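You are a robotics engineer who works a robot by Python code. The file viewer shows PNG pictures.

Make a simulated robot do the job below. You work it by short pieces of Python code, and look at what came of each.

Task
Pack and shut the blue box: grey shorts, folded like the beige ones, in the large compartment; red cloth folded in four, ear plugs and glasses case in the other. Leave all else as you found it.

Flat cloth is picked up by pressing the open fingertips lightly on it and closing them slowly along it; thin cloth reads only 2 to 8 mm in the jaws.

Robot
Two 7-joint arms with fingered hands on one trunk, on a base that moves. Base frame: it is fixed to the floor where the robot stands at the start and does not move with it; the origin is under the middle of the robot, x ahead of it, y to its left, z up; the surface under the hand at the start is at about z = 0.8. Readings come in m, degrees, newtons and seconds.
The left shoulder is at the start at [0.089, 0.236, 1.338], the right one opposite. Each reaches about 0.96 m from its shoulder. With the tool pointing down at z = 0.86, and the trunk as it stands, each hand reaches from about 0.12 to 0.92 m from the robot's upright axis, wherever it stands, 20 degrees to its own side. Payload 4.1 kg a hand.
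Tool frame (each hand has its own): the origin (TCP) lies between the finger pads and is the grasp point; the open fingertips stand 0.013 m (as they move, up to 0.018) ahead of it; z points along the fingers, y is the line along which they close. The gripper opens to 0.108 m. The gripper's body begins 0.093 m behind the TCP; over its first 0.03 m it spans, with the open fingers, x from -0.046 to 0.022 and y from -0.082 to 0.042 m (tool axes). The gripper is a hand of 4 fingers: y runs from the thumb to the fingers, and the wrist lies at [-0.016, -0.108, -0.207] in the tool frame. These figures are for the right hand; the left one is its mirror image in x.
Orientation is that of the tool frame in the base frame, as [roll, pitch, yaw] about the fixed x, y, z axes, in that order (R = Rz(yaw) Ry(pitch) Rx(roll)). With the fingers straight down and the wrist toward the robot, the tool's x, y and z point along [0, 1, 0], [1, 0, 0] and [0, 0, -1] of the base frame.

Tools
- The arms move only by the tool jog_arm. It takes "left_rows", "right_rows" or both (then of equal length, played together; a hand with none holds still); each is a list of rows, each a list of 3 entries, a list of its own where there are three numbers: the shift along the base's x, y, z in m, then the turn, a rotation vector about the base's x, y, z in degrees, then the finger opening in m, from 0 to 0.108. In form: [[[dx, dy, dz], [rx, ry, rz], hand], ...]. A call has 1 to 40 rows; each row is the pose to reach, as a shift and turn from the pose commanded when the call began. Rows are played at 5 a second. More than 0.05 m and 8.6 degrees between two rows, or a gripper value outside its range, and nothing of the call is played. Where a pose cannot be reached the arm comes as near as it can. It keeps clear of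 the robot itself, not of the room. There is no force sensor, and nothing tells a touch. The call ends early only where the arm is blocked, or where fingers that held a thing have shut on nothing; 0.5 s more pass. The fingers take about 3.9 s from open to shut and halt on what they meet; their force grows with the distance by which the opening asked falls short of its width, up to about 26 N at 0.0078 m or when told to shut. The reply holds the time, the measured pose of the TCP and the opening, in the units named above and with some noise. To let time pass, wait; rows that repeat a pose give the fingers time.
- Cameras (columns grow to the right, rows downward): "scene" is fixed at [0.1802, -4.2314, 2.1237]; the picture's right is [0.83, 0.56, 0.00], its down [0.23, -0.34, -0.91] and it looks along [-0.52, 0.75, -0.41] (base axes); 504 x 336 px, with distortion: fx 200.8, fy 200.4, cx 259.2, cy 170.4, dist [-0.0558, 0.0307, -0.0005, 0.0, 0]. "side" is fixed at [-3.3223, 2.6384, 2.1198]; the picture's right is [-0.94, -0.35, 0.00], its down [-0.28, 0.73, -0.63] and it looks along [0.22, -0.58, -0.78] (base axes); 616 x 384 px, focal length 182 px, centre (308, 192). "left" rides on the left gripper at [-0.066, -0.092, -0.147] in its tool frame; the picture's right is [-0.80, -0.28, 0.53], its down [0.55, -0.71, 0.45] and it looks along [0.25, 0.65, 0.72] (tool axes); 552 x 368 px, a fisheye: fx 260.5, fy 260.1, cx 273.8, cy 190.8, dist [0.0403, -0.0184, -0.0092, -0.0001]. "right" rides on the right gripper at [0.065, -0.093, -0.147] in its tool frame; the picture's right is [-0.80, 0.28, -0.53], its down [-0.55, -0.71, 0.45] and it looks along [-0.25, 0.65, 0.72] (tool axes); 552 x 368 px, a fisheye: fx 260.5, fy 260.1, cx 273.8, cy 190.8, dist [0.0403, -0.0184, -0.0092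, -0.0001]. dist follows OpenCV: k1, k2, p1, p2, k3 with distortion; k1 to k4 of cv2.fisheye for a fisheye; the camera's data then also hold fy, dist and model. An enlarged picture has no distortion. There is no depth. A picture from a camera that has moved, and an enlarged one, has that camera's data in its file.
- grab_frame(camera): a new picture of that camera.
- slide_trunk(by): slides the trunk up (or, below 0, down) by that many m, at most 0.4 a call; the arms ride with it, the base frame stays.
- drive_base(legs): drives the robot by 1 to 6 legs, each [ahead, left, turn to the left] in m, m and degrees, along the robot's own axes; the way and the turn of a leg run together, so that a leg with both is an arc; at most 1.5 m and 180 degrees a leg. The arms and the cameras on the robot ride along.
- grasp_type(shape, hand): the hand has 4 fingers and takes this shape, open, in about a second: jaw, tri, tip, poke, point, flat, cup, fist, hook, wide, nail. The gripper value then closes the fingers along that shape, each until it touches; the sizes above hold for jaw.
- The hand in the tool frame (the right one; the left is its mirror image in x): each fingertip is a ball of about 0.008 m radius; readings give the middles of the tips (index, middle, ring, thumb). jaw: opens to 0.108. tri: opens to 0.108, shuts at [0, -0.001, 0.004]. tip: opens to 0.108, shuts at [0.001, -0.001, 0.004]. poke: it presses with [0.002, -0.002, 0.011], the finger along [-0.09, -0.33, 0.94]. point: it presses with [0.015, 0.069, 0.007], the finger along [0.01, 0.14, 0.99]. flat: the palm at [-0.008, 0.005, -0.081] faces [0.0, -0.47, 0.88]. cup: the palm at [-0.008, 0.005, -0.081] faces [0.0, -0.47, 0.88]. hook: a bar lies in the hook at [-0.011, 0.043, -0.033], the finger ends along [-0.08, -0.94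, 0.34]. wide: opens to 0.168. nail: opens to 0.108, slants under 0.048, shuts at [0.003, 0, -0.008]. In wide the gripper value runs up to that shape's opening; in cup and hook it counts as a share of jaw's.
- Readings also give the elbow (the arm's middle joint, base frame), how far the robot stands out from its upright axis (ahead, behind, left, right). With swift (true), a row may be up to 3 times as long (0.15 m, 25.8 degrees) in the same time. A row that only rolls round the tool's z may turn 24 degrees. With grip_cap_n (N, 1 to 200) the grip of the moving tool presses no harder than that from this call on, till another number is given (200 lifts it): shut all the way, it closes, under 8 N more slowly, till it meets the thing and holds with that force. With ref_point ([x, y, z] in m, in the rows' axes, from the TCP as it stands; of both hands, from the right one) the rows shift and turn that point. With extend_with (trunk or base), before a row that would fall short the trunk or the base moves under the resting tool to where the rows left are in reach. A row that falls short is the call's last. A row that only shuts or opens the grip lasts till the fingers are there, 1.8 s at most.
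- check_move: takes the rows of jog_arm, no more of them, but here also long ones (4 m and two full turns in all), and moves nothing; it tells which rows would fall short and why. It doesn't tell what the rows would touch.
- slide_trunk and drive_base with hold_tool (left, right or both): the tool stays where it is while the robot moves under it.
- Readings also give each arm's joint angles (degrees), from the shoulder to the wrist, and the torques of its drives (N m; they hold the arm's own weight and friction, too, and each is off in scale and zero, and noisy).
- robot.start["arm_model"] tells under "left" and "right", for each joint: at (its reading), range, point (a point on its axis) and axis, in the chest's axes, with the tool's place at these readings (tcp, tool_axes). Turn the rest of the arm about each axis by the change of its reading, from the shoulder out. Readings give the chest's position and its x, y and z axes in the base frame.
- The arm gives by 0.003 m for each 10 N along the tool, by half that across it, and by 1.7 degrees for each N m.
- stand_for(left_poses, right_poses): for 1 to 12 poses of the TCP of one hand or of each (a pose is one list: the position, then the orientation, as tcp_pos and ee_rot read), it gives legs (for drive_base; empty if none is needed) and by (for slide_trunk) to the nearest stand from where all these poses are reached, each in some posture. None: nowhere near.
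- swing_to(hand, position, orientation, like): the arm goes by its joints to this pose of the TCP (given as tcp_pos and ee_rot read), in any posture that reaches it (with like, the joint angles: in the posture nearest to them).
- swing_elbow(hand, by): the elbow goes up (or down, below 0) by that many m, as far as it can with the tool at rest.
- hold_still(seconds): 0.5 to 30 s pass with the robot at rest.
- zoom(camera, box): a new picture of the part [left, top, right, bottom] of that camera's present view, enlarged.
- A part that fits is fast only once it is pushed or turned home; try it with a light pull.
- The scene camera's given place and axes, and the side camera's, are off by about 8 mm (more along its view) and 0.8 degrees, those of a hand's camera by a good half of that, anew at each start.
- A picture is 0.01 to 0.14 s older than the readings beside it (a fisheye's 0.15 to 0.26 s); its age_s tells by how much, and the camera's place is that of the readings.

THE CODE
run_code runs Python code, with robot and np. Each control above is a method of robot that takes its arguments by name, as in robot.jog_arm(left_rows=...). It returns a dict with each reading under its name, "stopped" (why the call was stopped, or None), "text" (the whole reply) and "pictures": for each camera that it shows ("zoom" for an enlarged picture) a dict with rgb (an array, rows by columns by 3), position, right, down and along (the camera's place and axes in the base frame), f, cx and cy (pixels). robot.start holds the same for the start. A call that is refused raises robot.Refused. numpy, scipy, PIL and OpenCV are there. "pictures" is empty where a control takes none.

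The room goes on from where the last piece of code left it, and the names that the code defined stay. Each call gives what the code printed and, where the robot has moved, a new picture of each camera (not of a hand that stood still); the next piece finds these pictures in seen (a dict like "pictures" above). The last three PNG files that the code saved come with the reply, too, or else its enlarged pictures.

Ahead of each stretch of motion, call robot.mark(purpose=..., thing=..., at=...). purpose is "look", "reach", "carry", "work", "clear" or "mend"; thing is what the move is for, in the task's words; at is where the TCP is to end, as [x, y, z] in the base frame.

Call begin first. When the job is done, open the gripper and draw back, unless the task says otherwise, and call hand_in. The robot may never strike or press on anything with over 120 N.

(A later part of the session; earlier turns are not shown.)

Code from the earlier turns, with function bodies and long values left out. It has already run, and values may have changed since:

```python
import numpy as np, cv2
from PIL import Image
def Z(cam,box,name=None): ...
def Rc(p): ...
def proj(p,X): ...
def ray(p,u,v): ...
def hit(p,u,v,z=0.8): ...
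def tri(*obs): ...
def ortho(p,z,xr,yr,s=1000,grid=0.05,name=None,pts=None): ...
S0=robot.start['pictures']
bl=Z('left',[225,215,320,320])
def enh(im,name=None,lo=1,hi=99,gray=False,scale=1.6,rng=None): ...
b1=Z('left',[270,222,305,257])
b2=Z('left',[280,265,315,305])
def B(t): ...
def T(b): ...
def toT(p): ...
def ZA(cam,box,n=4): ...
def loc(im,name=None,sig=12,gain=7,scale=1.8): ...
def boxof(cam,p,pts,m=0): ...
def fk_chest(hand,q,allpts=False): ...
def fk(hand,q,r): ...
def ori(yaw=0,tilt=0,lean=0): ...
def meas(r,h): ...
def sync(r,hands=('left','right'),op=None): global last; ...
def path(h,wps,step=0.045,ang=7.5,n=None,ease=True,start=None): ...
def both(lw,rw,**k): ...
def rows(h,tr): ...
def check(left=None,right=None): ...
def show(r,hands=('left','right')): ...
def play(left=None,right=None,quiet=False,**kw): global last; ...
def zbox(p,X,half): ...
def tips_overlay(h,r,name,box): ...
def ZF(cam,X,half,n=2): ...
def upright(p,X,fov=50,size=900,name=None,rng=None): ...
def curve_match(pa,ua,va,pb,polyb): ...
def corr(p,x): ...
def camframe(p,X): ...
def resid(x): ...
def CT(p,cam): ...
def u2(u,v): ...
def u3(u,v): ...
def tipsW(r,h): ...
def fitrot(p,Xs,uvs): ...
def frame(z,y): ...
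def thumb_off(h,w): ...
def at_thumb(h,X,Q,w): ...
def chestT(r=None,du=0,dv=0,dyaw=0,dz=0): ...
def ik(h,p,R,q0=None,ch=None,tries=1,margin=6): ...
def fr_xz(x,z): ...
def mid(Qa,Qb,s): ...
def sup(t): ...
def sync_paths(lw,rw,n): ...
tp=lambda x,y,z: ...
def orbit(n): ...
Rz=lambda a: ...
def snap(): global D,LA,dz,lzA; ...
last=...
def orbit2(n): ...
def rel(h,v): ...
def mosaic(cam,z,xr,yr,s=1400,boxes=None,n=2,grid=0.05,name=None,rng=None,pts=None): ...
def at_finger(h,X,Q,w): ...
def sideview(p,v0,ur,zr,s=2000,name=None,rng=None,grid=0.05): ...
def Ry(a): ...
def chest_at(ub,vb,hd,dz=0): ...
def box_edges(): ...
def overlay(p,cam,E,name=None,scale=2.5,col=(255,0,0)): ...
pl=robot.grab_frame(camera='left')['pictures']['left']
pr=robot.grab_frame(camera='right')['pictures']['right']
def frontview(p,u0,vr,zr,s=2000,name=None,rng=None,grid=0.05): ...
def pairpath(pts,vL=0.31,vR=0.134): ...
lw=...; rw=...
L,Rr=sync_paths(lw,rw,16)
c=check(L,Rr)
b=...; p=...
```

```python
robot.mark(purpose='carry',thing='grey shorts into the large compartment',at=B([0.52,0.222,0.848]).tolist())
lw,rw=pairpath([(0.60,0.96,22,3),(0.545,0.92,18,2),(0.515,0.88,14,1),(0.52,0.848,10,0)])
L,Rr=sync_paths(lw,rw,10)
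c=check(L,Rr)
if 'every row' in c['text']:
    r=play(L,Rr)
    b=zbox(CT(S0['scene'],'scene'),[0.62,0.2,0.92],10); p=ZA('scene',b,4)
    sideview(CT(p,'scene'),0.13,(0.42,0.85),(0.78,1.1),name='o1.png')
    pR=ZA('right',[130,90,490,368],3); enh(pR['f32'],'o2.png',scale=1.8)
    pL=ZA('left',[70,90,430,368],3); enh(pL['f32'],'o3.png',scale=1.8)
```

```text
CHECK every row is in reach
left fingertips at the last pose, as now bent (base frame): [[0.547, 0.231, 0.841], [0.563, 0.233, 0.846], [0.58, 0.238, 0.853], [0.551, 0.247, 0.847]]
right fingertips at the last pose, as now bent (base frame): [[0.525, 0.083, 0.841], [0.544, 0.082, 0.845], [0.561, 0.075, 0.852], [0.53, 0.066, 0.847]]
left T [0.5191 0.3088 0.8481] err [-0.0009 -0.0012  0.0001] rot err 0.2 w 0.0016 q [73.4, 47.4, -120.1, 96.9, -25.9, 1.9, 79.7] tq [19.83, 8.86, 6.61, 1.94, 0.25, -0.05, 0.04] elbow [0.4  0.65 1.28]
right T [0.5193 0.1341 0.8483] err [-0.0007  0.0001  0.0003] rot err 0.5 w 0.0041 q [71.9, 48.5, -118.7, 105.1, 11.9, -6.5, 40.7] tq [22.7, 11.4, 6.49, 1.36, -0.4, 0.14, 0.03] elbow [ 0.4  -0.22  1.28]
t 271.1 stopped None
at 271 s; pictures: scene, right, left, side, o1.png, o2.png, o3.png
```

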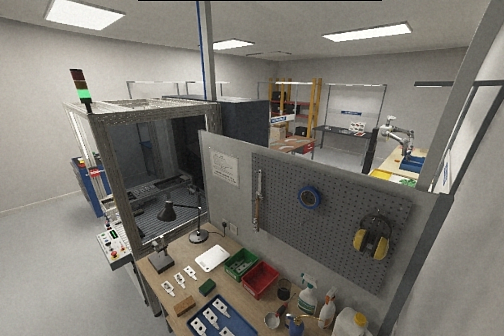

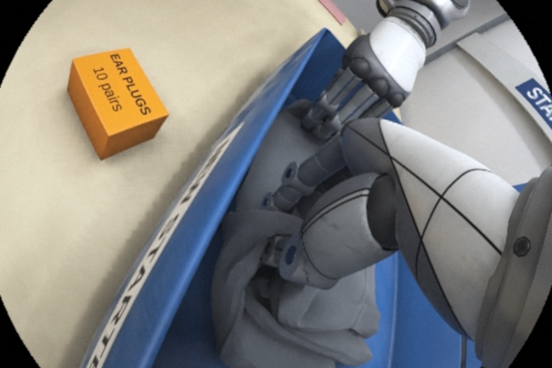

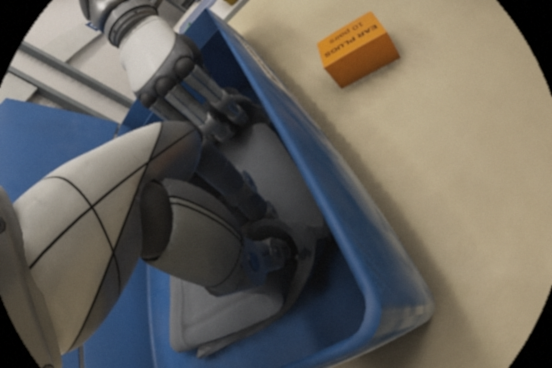

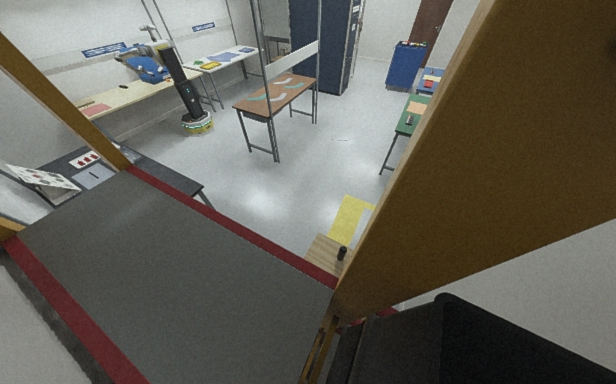

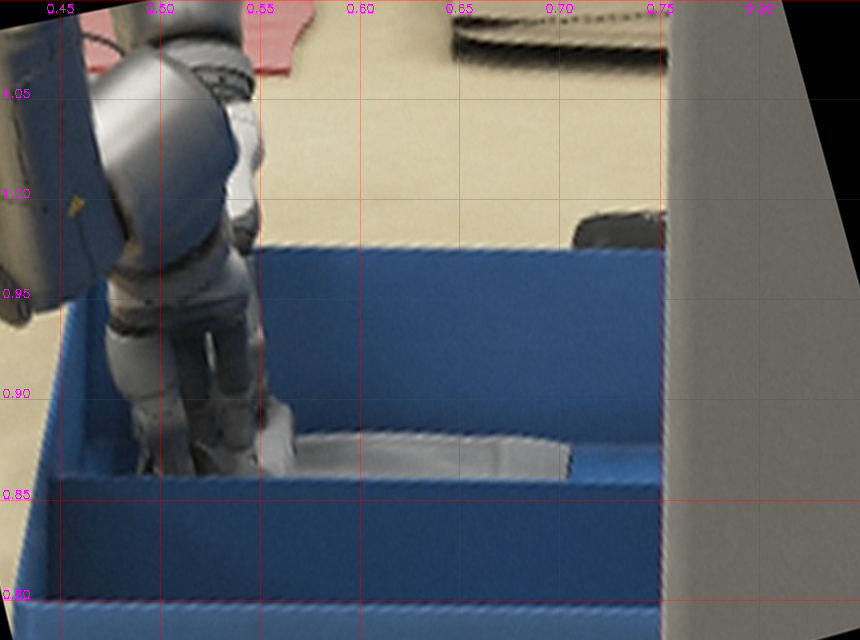

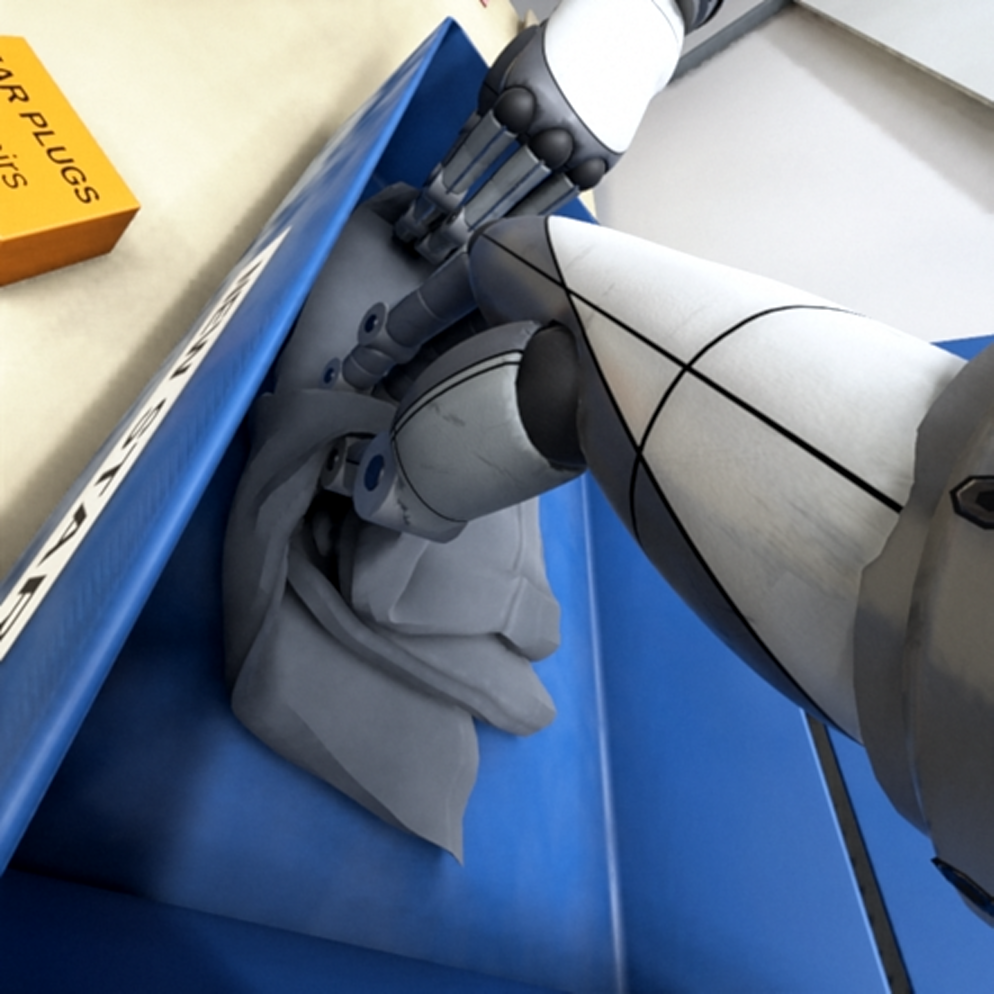

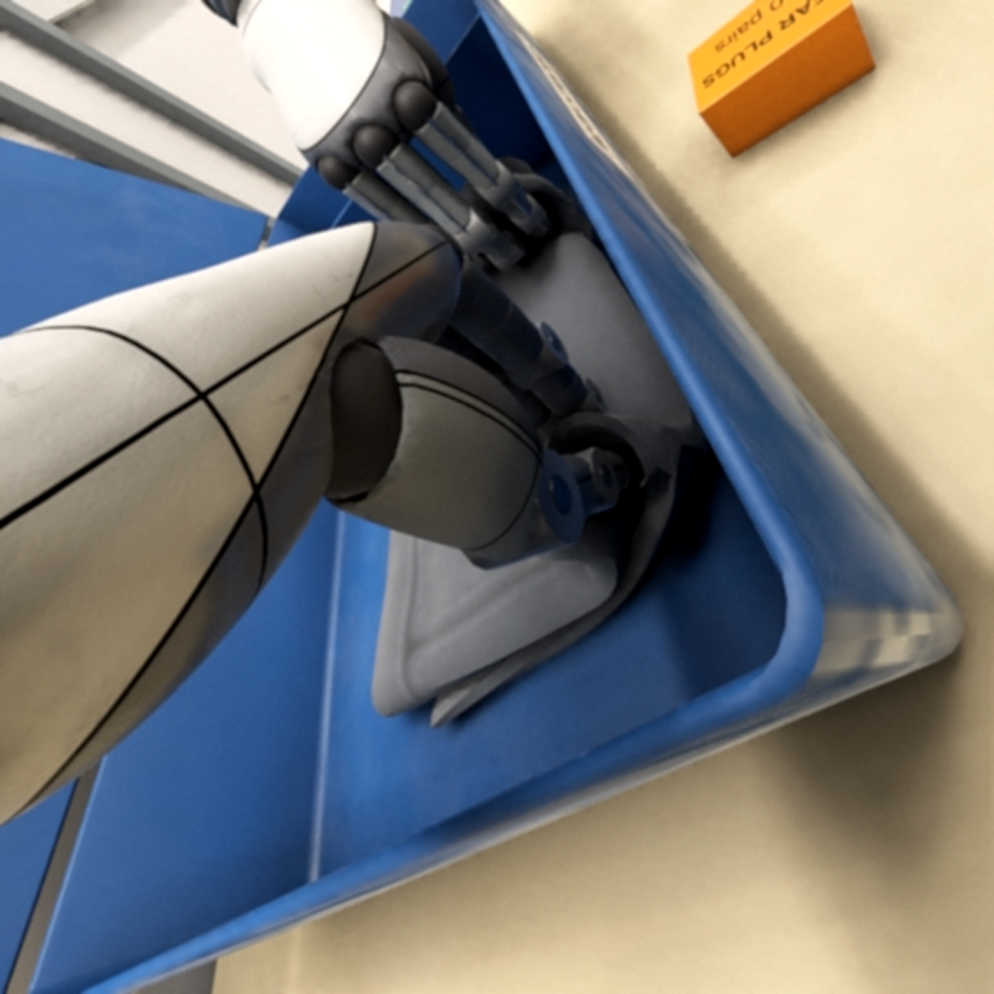

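```python
im1,_=mosaic('right',0.815,(0.44,0.82),(0.0,0.40),s=2000,boxes=[[190,190,400,368]],rng=(20,130))
im2,_=mosaic('left',0.815,(0.44,0.82),(0.0,0.40),s=2000,boxes=[[150,190,350,368]],rng=(10,110))
Image.fromarray(np.hstack([im1,im2])).save('o1.png')
```

```text
at 271 s; pictures: o1.png
```

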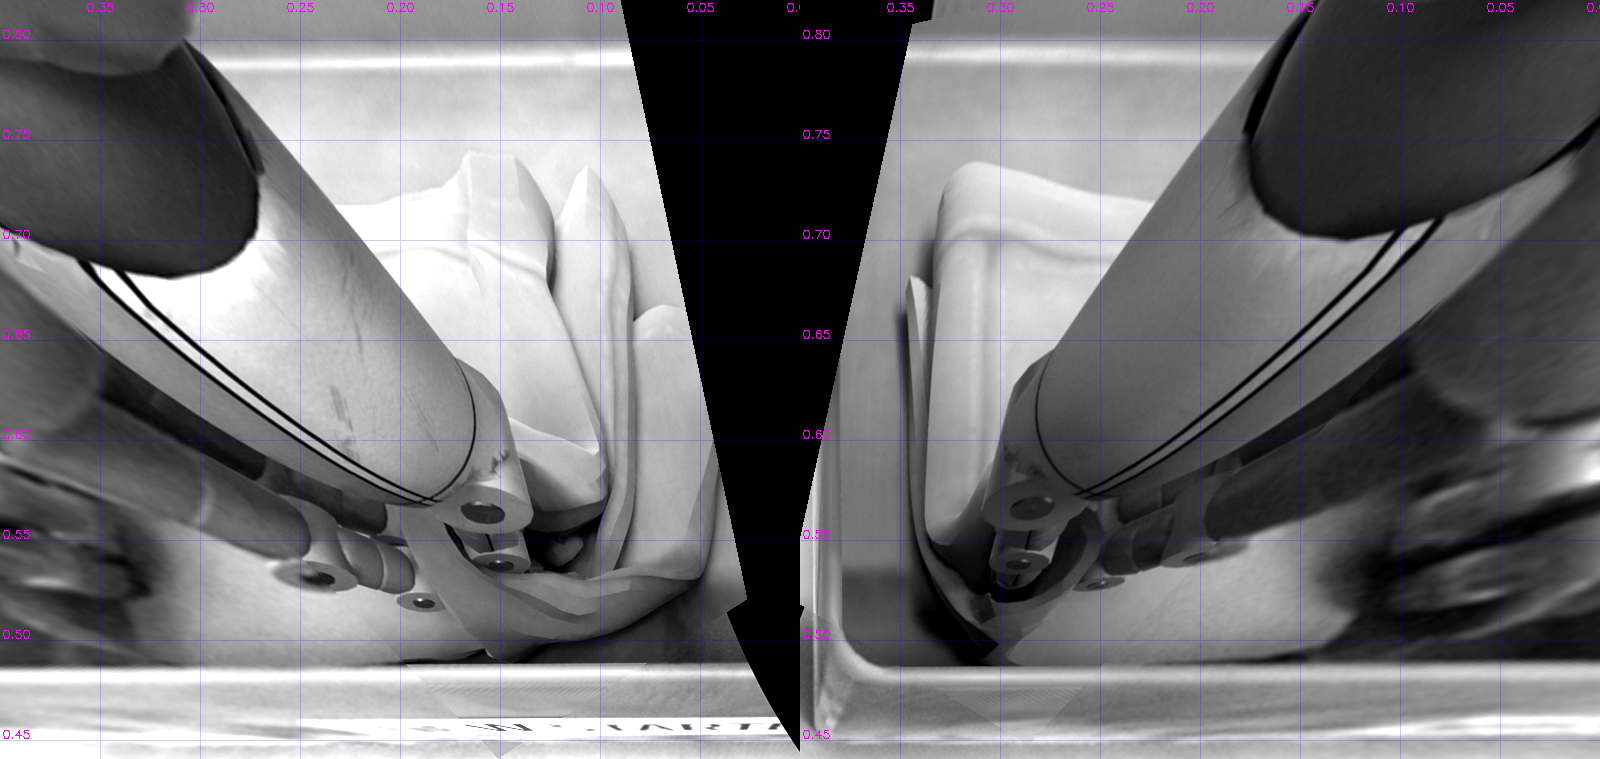

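```python
robot.mark(purpose='clear',thing='grey shorts',at=B([0.52,0.222,1.02]).tolist())
QL1=Ry(10)@ori(-90,0); QR1=Ry(10)@ori(90,0)
L=[];Rr=[]
for i in range(1,7):
    w=0.0055*i
    L.append([np.array([0.52,0.31+0.0008*i,0.848-0.001*i]),QL1,w]); Rr.append([np.array([0.52,0.134-w/2,0.848-0.001*i]),QR1,w])
L+=[[np.array([0.521,0.316,0.848]),QL1,0.036],[np.array([0.522,0.317,0.858]),QL1,0.036],[np.array([0.523,0.317,0.875]),QL1,0.036],[np.array([0.524,0.317,0.90]),QL1,0.036]]
Rr+=[[np.array([0.521,0.106,0.846]),QR1,0.036],[np.array([0.522,0.094,0.855]),QR1,0.036],[np.array([0.523,0.087,0.873]),QR1,0.036],[np.array([0.524,0.085,0.90]),QR1,0.036]]
L2=path('left',[([0.525,0.32,0.96],Ry(8)@ori(-80,0),0.04),([0.51,0.36,1.03],ori(-55,10),0.045)],start=L[-1],n=6)
R2=path('right',[([0.525,0.08,0.96],Ry(8)@ori(80,0),0.04),([0.51,0.04,1.03],ori(55,10),0.045)],start=Rr[-1],n=6)
c=check(L+L2,Rr+R2)
if 'every row' in c['text']:
    r=play(L+L2,Rr+R2)
    im1,_=mosaic('right',0.82,(0.44,0.82),(0.0,0.40),s=2000,boxes=[[130,130,400,368]],rng=(20,130))
    im2,_=mosaic('left',0.82,(0.44,0.82),(0.0,0.40),s=2000,boxes=[[150,130,420,368]],rng=(10,110))
    Image.fromarray(np.hstack([im1,im2])).save('o1.png')
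```

```text
CHECK every row is in reach
left fingertips at the last pose, as now bent (base frame): [[0.551, 0.281, 1.027], [0.564, 0.291, 1.028], [0.575, 0.306, 1.031], [0.547, 0.296, 1.029]]
right fingertips at the last pose, as now bent (base frame): [[0.511, -0.006, 1.027], [0.527, -0.018, 1.028], [0.536, -0.035, 1.031], [0.507, -0.024, 1.028]]
left T [0.5099 0.3597 1.0307] err [-0.0001 -0.0003  0.0007] rot err 0.4 w 0.0444 q [89.0, 70.6, -124.4, 124.2, -16.9, -13.2, 102.5] tq [16.99, 4.57, 7.94, 2.27, 0.0, -0.07, -0.12] elbow [0.33 0.74 1.41]
right T [0.5096 0.0397 1.0299] err [-0.0004 -0.0003 -0.0001] rot err 0.2 w 0.0444 q [73.2, 79.3, -106.6, 130.7, 16.5, -15.9, 62.1] tq [17.49, 10.61, 7.48, 2.09, -0.93, 0.87, 0.01] elbow [ 0.28 -0.35  1.37]
t 274.9 stopped None
at 275 s; pictures: scene, right, left, side, o1.png
```

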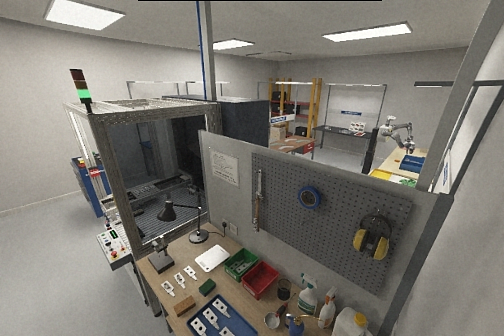

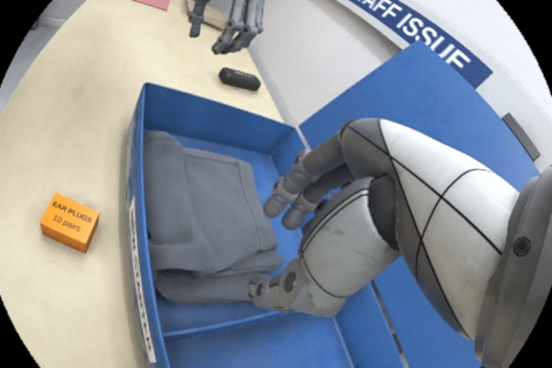

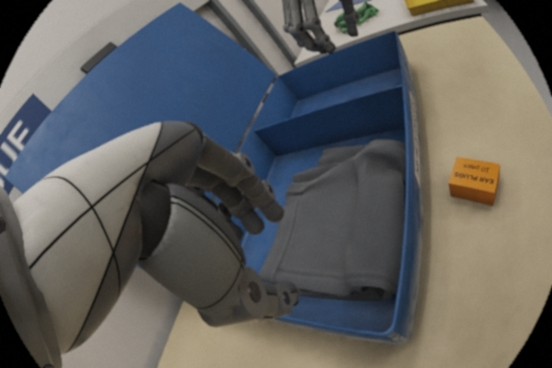

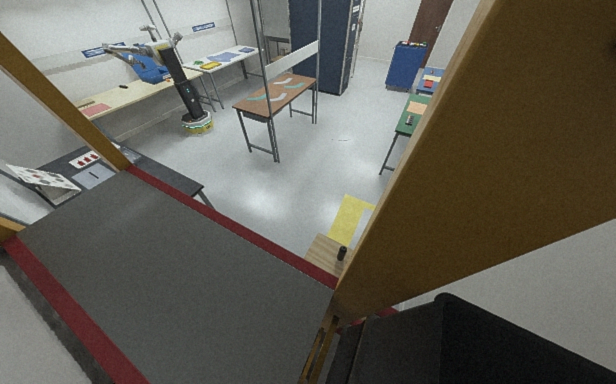

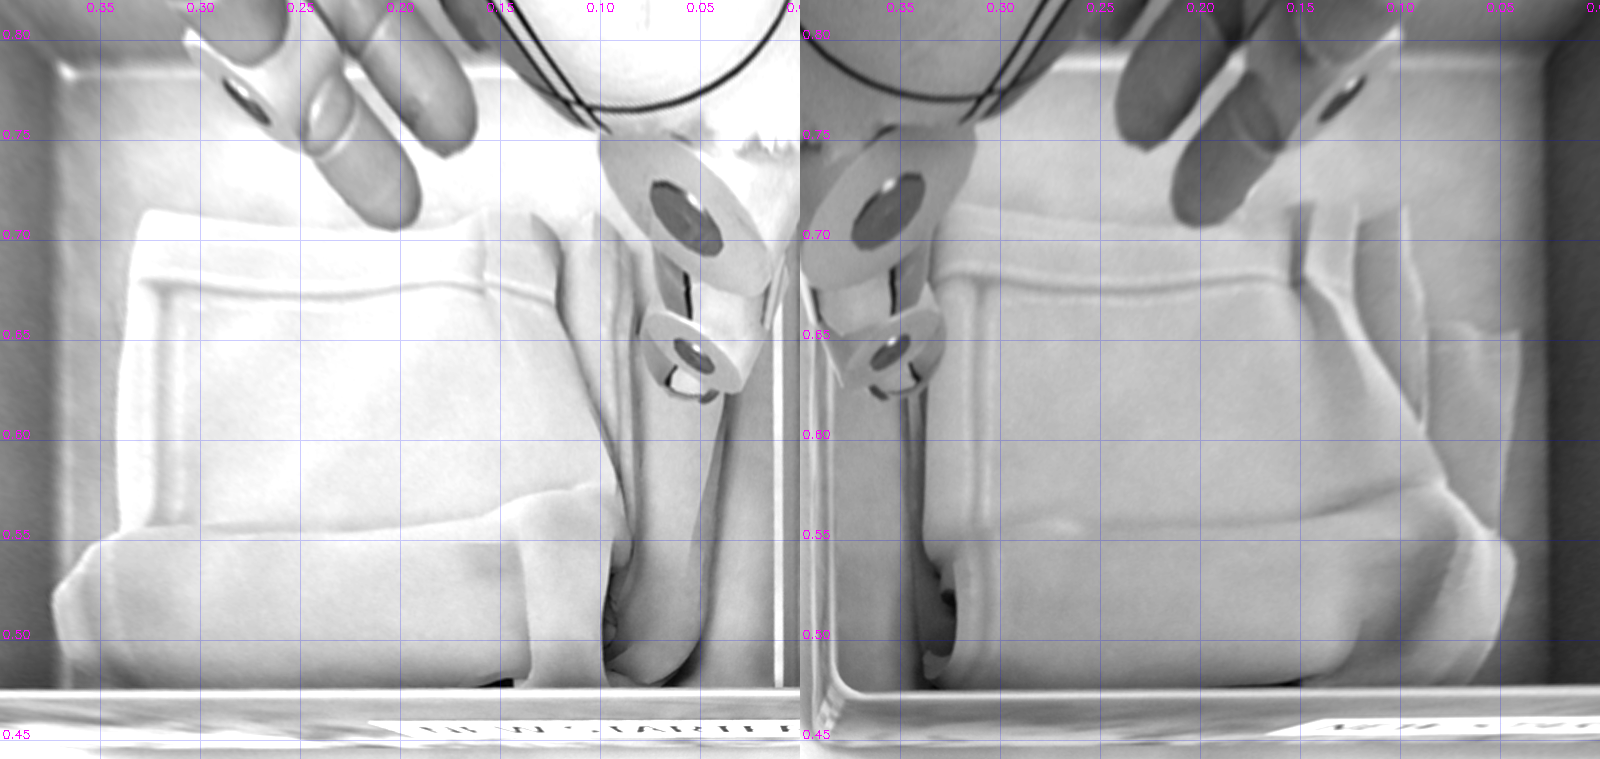

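```python
pR=ZA('right',[130,110,330,320],5); enh(pR['f32'],'o1.png',gray=True,rng=(30,140),scale=1.8)
pL=ZA('left',[240,120,430,320],5); enh(pL['f32'],'o2.png',gray=True,rng=(20,115),scale=1.8)
b=zbox(CT(S0['scene'],'scene'),[0.62,0.2,0.86],8); p=ZA('scene',b,4)
a1=sideview(CT(p,'scene'),0.25,(0.42,0.80),(0.76,0.98))
b=zbox(CT(S0['scene'],'scene'),[0.7,1.3,0.82],7); p=ZA('scene',b,6)
a2=sideview(CT(p,'scene'),1.21,(0.54,0.92),(0.76,0.98))
b=zbox(CT(S0['side'],'side'),[0.76,1.36,0.82],9); p=ZA('side',b,6)
a3=cv2.resize(p['rgb'],(760,474))
Image.fromarray(np.vstack([a1,a2[:,:a1.shape[1]],a3[:,:a1.shape[1]]])).save('o3.png')
```

```text
at 275 s; pictures: o1.png, o2.png, o3.png
```

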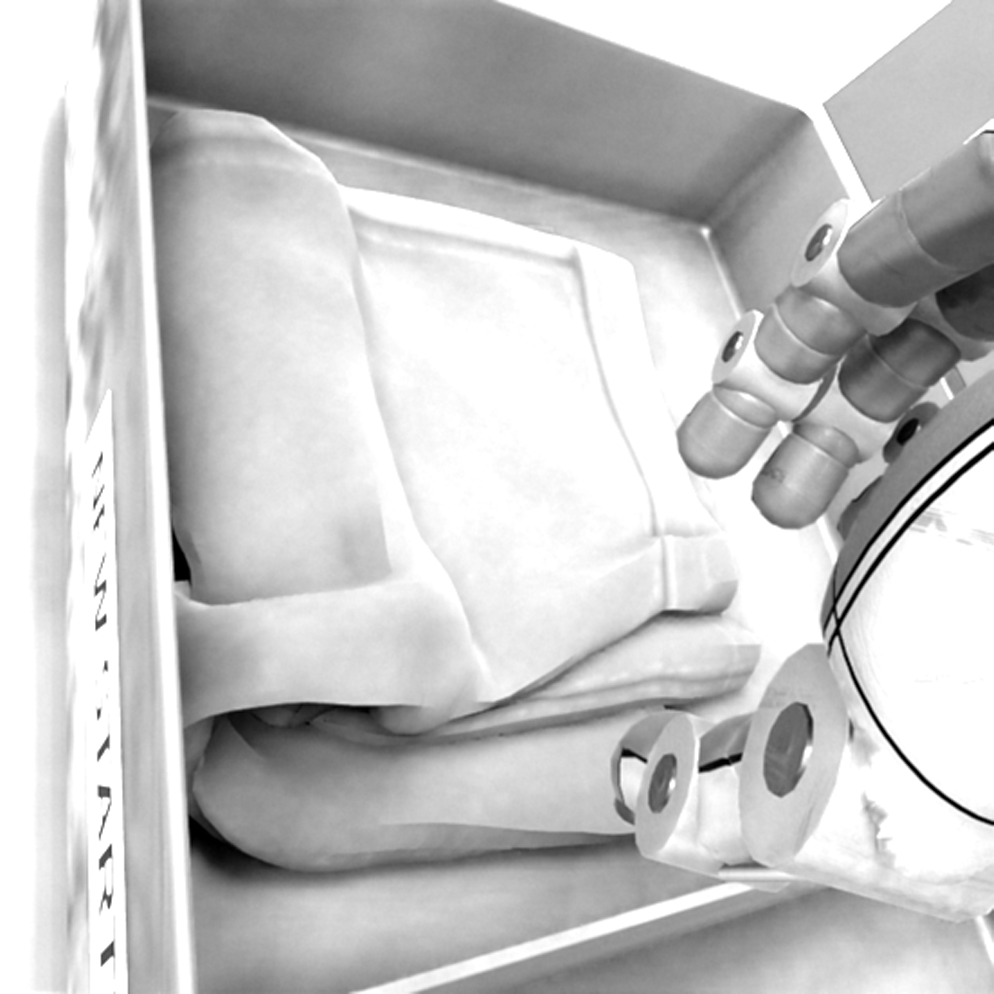

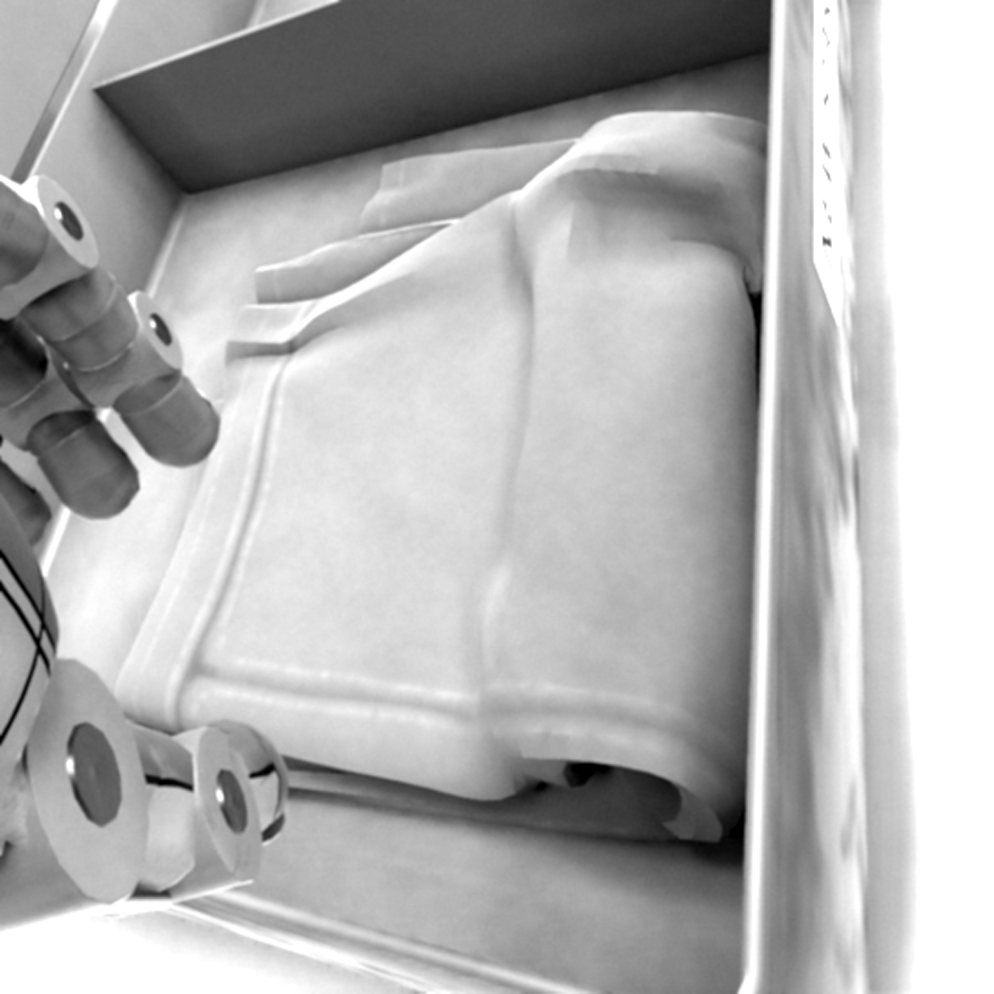

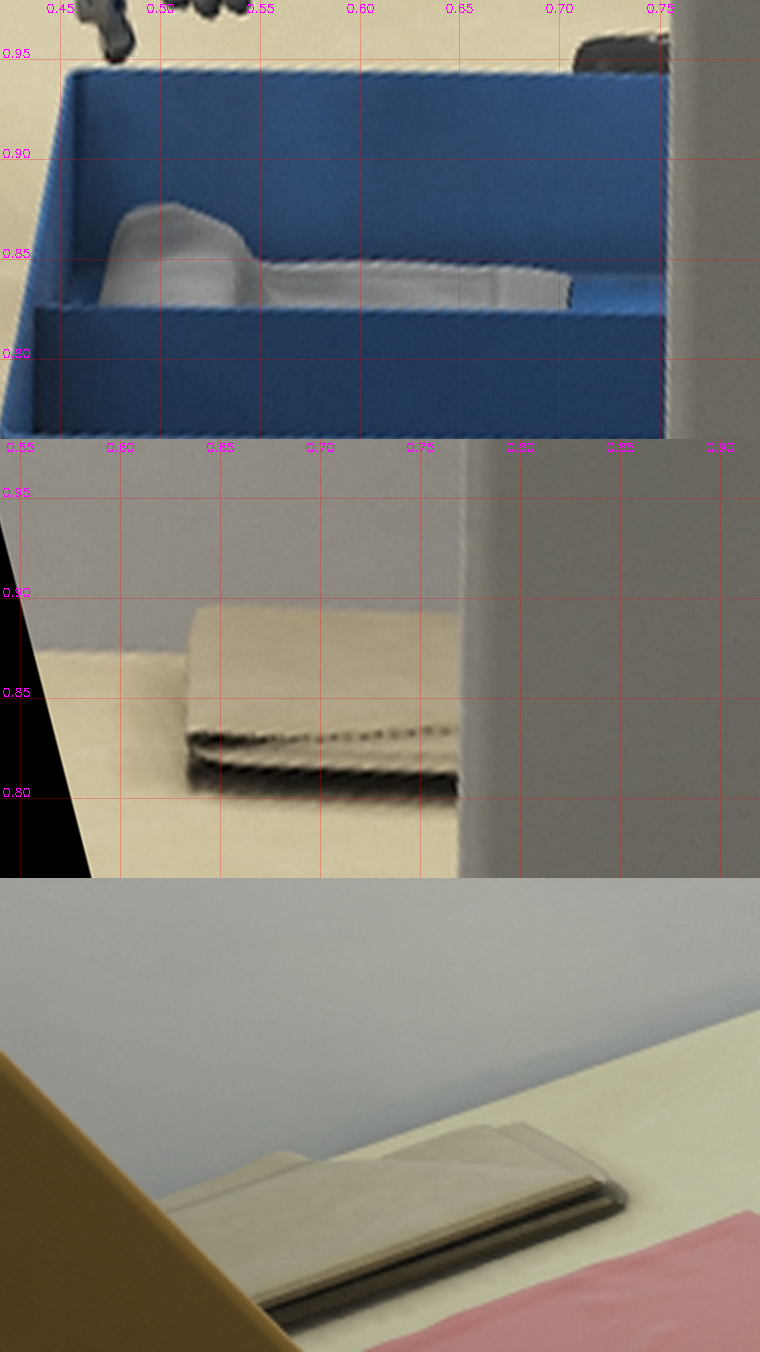

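```python
ims=[]
for p in (b1,b2,bl):
    try:
        ims.append(ortho(CT(p,'left'),0.83,(0.56,0.96),(1.16,1.58),s=1500))
    except Exception as e: print(e)
Image.fromarray(np.hstack(ims)).save('o1.png')
a=ortho(CT(pL,'left'),0.825,(0.42,0.82),(-0.01,0.41),s=1500); b=ortho(CT(pR,'right'),0.825,(0.42,0.82),(-0.01,0.41),s=1500)
Image.fromarray(np.hstack([a,b])).save('o2.png')
```

```text
at 275 s; pictures: o1.png, o2.png
```

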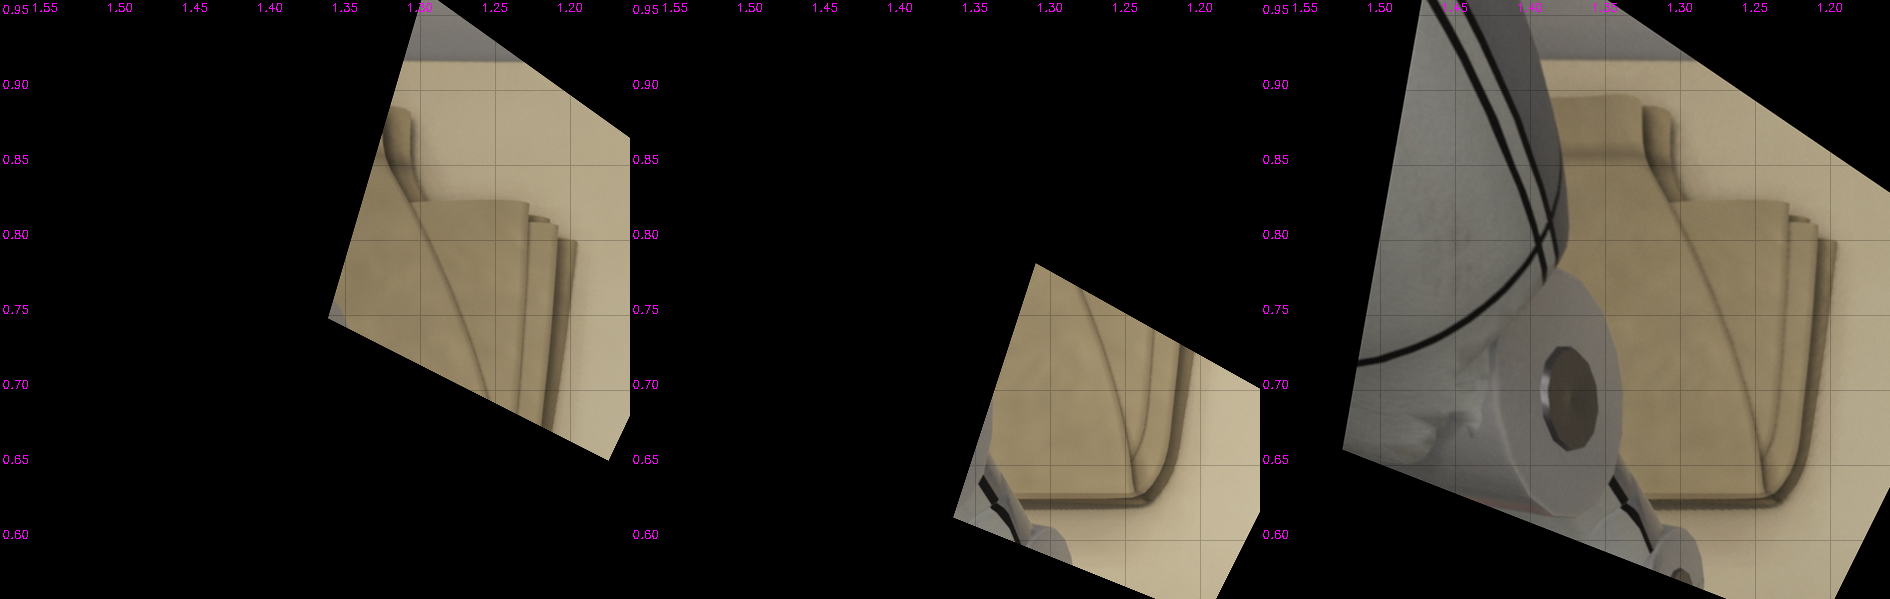

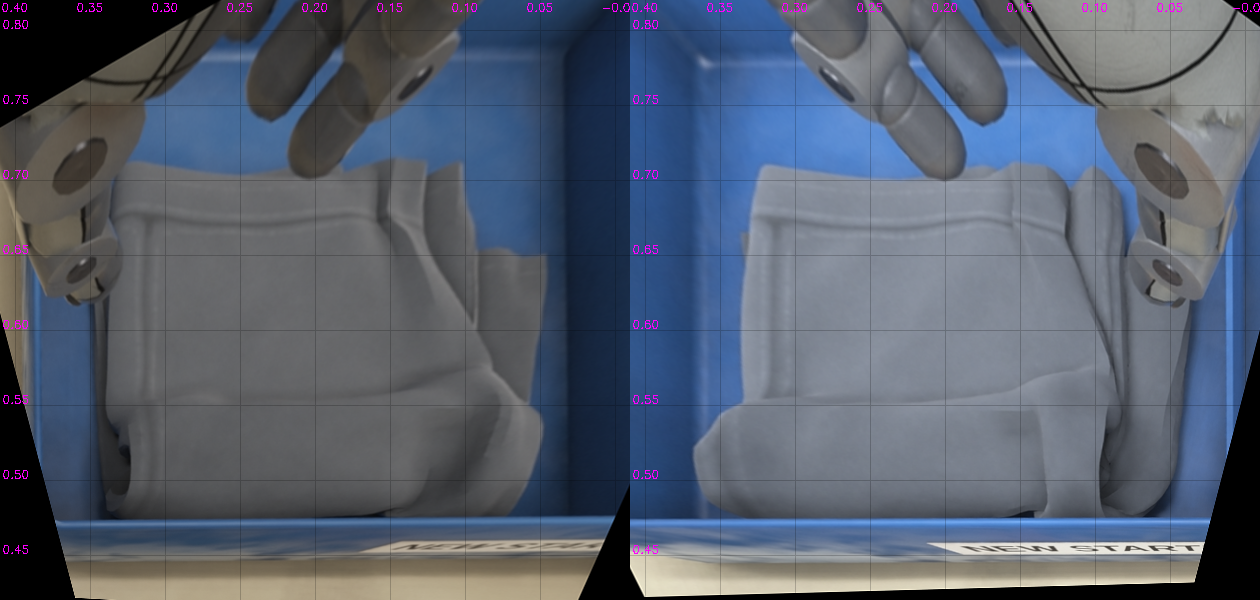

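```python
robot.mark(purpose='work',thing='grey shorts: smooth the fold flat',at=B([0.694,0.262,0.824]).tolist())
QLs=Ry(5)@ori(-90,-2)
L=path('left',[([0.62,0.30,0.96],Ry(8)@ori(-78,3),0.045),([0.688,0.264,0.875],QLs,0.045),([0.694,0.262,0.835],QLs,0.045),([0.694,0.262,0.8225],QLs,0.045)],step=0.04)
Rr=path('right',[([0.515,0.10,0.99],Ry(8)@ori(78,0),0.012),([0.52,0.135,0.92],Ry(8)@ori(90,-5),0.0)],n=len(L))
c=check(L,Rr)
if 'every row' in c['text']:
    r=play(L,Rr)
    print([T(t).round(4) for t in tipsW(last,'left')])
    pL=ZA('left',[210,170,390,330],4); enh(pL['f32'],'o1.png',gray=True,rng=(10,110),scale=1.5)
```

```text
CHECK every row is in reach
left fingertips at the last pose, as now bent (base frame): [[0.708, 0.147, 0.817], [0.727, 0.145, 0.819], [0.743, 0.142, 0.824], [0.727, 0.206, 0.821]]
right fingertips at the last pose, as now bent (base frame): [[0.528, 0.101, 0.912], [0.547, 0.098, 0.915], [0.564, 0.097, 0.922], [0.532, 0.04, 0.92]]
left T [0.6939 0.2597 0.8254] err [-0.0001 -0.0023  0.0029] rot err 0.4 w 0.0449 q [72.2, 23.1, -118.8, 44.0, -9.0, 36.8, 75.0] tq [22.25, 7.47, 4.36, -1.63, 0.29, -0.39, -0.19] elbow [0.44 0.51 1.22]
right T [0.5191 0.134  0.9202] err [-0.0009 -0.001   0.0002] rot err 0.2 w 0.0 q [88.7, 48.6, -127.8, 114.6, 24.0, -9.6, 41.7] tq [22.98, 9.83, 7.03, 1.17, -0.58, 0.82, 0.0] elbow [ 0.42 -0.19  1.37]
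t 277.4 stopped None
[array([0.6853, 0.2309, 0.8207]), array([0.7039, 0.23  , 0.8211]), array([0.7211, 0.2294, 0.8265]), array([0.6976, 0.291 , 0.823 ])]
at 278 s; pictures: scene, right, left, side, o1.png
```

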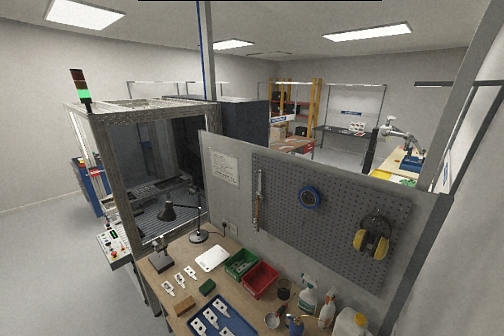

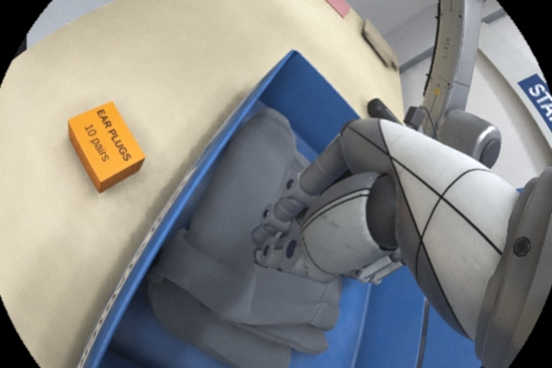

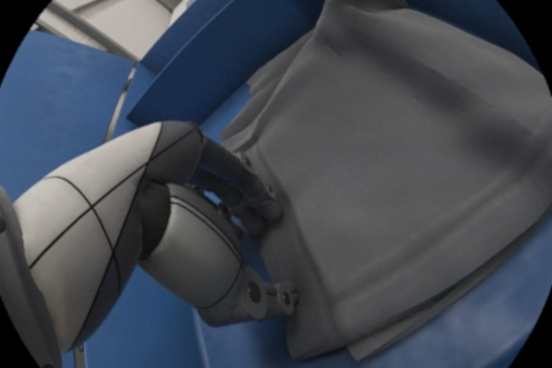

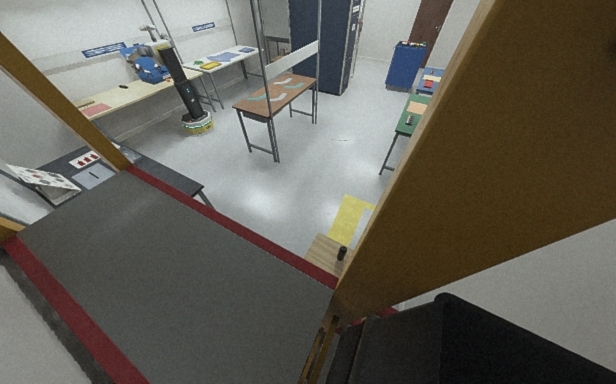

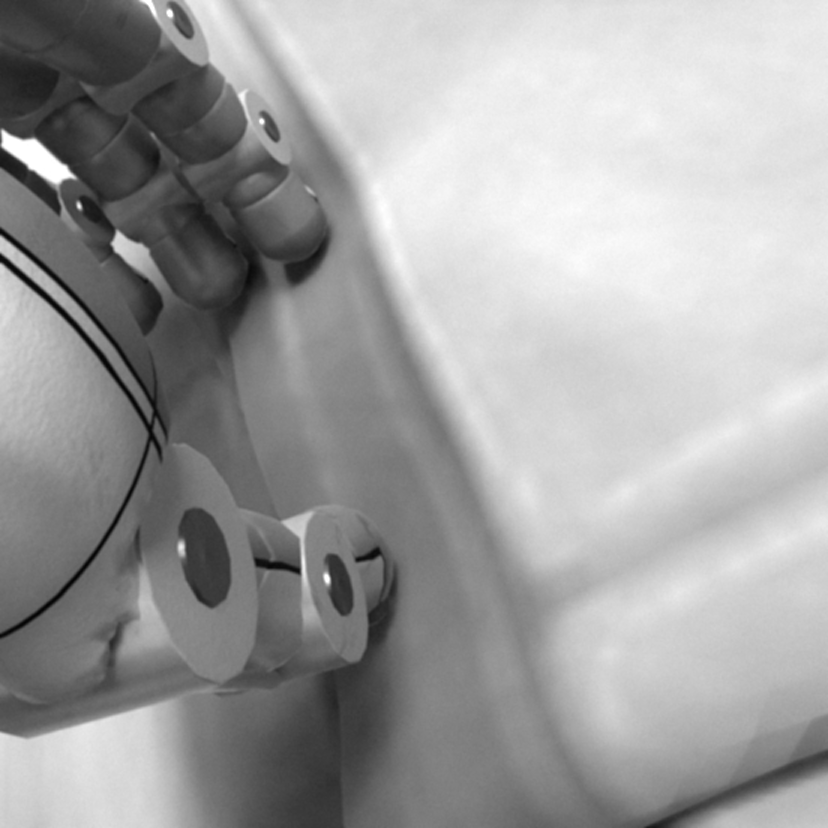

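```python
robot.mark(purpose='work',thing='grey shorts: smooth the fold flat',at=B([0.722,0.262,0.824]).tolist())
L=[[np.array([u,0.262,0.823]),QLs,0.045] for u in (0.698,0.705,0.712,0.719,0.724)]
r=play(L)
im1,_=mosaic('right',0.825,(0.44,0.82),(0.0,0.40),s=2000,boxes=[[130,100,380,368]],rng=(20,130))
im2,_=mosaic('left',0.825,(0.44,0.82),(0.0,0.40),s=2000,boxes=[[220,0,552,368]],rng=(10,110))
Image.fromarray(np.hstack([im1,im2])).save('o1.png')
b=zbox(CT(S0['scene'],'scene'),[0.62,0.2,0.86],8); p=ZA('scene',b,4)
sideview(CT(p,'scene'),0.25,(0.42,0.80),(0.76,0.98),name='o2.png')
pR=ZA('right',[130,100,380,368],4); enh(pR['f32'],'o3.png',gray=True,rng=(30,140),scale=1.8)
```

```text
left T [0.7246 0.2594 0.8235] err [ 0.0006 -0.0026  0.0005] rot err 0.5 w 0.0453 q [69.4, 15.1, -121.3, 24.0, -4.3, 48.4, 72.8] tq [24.55, 6.97, 3.46, -3.18, 0.62, -0.64, 0.0] elbow [0.43 0.46 1.18]
t 279.3 stopped None
at 279 s; pictures: scene, left, side, o1.png, o2.png, o3.png
```

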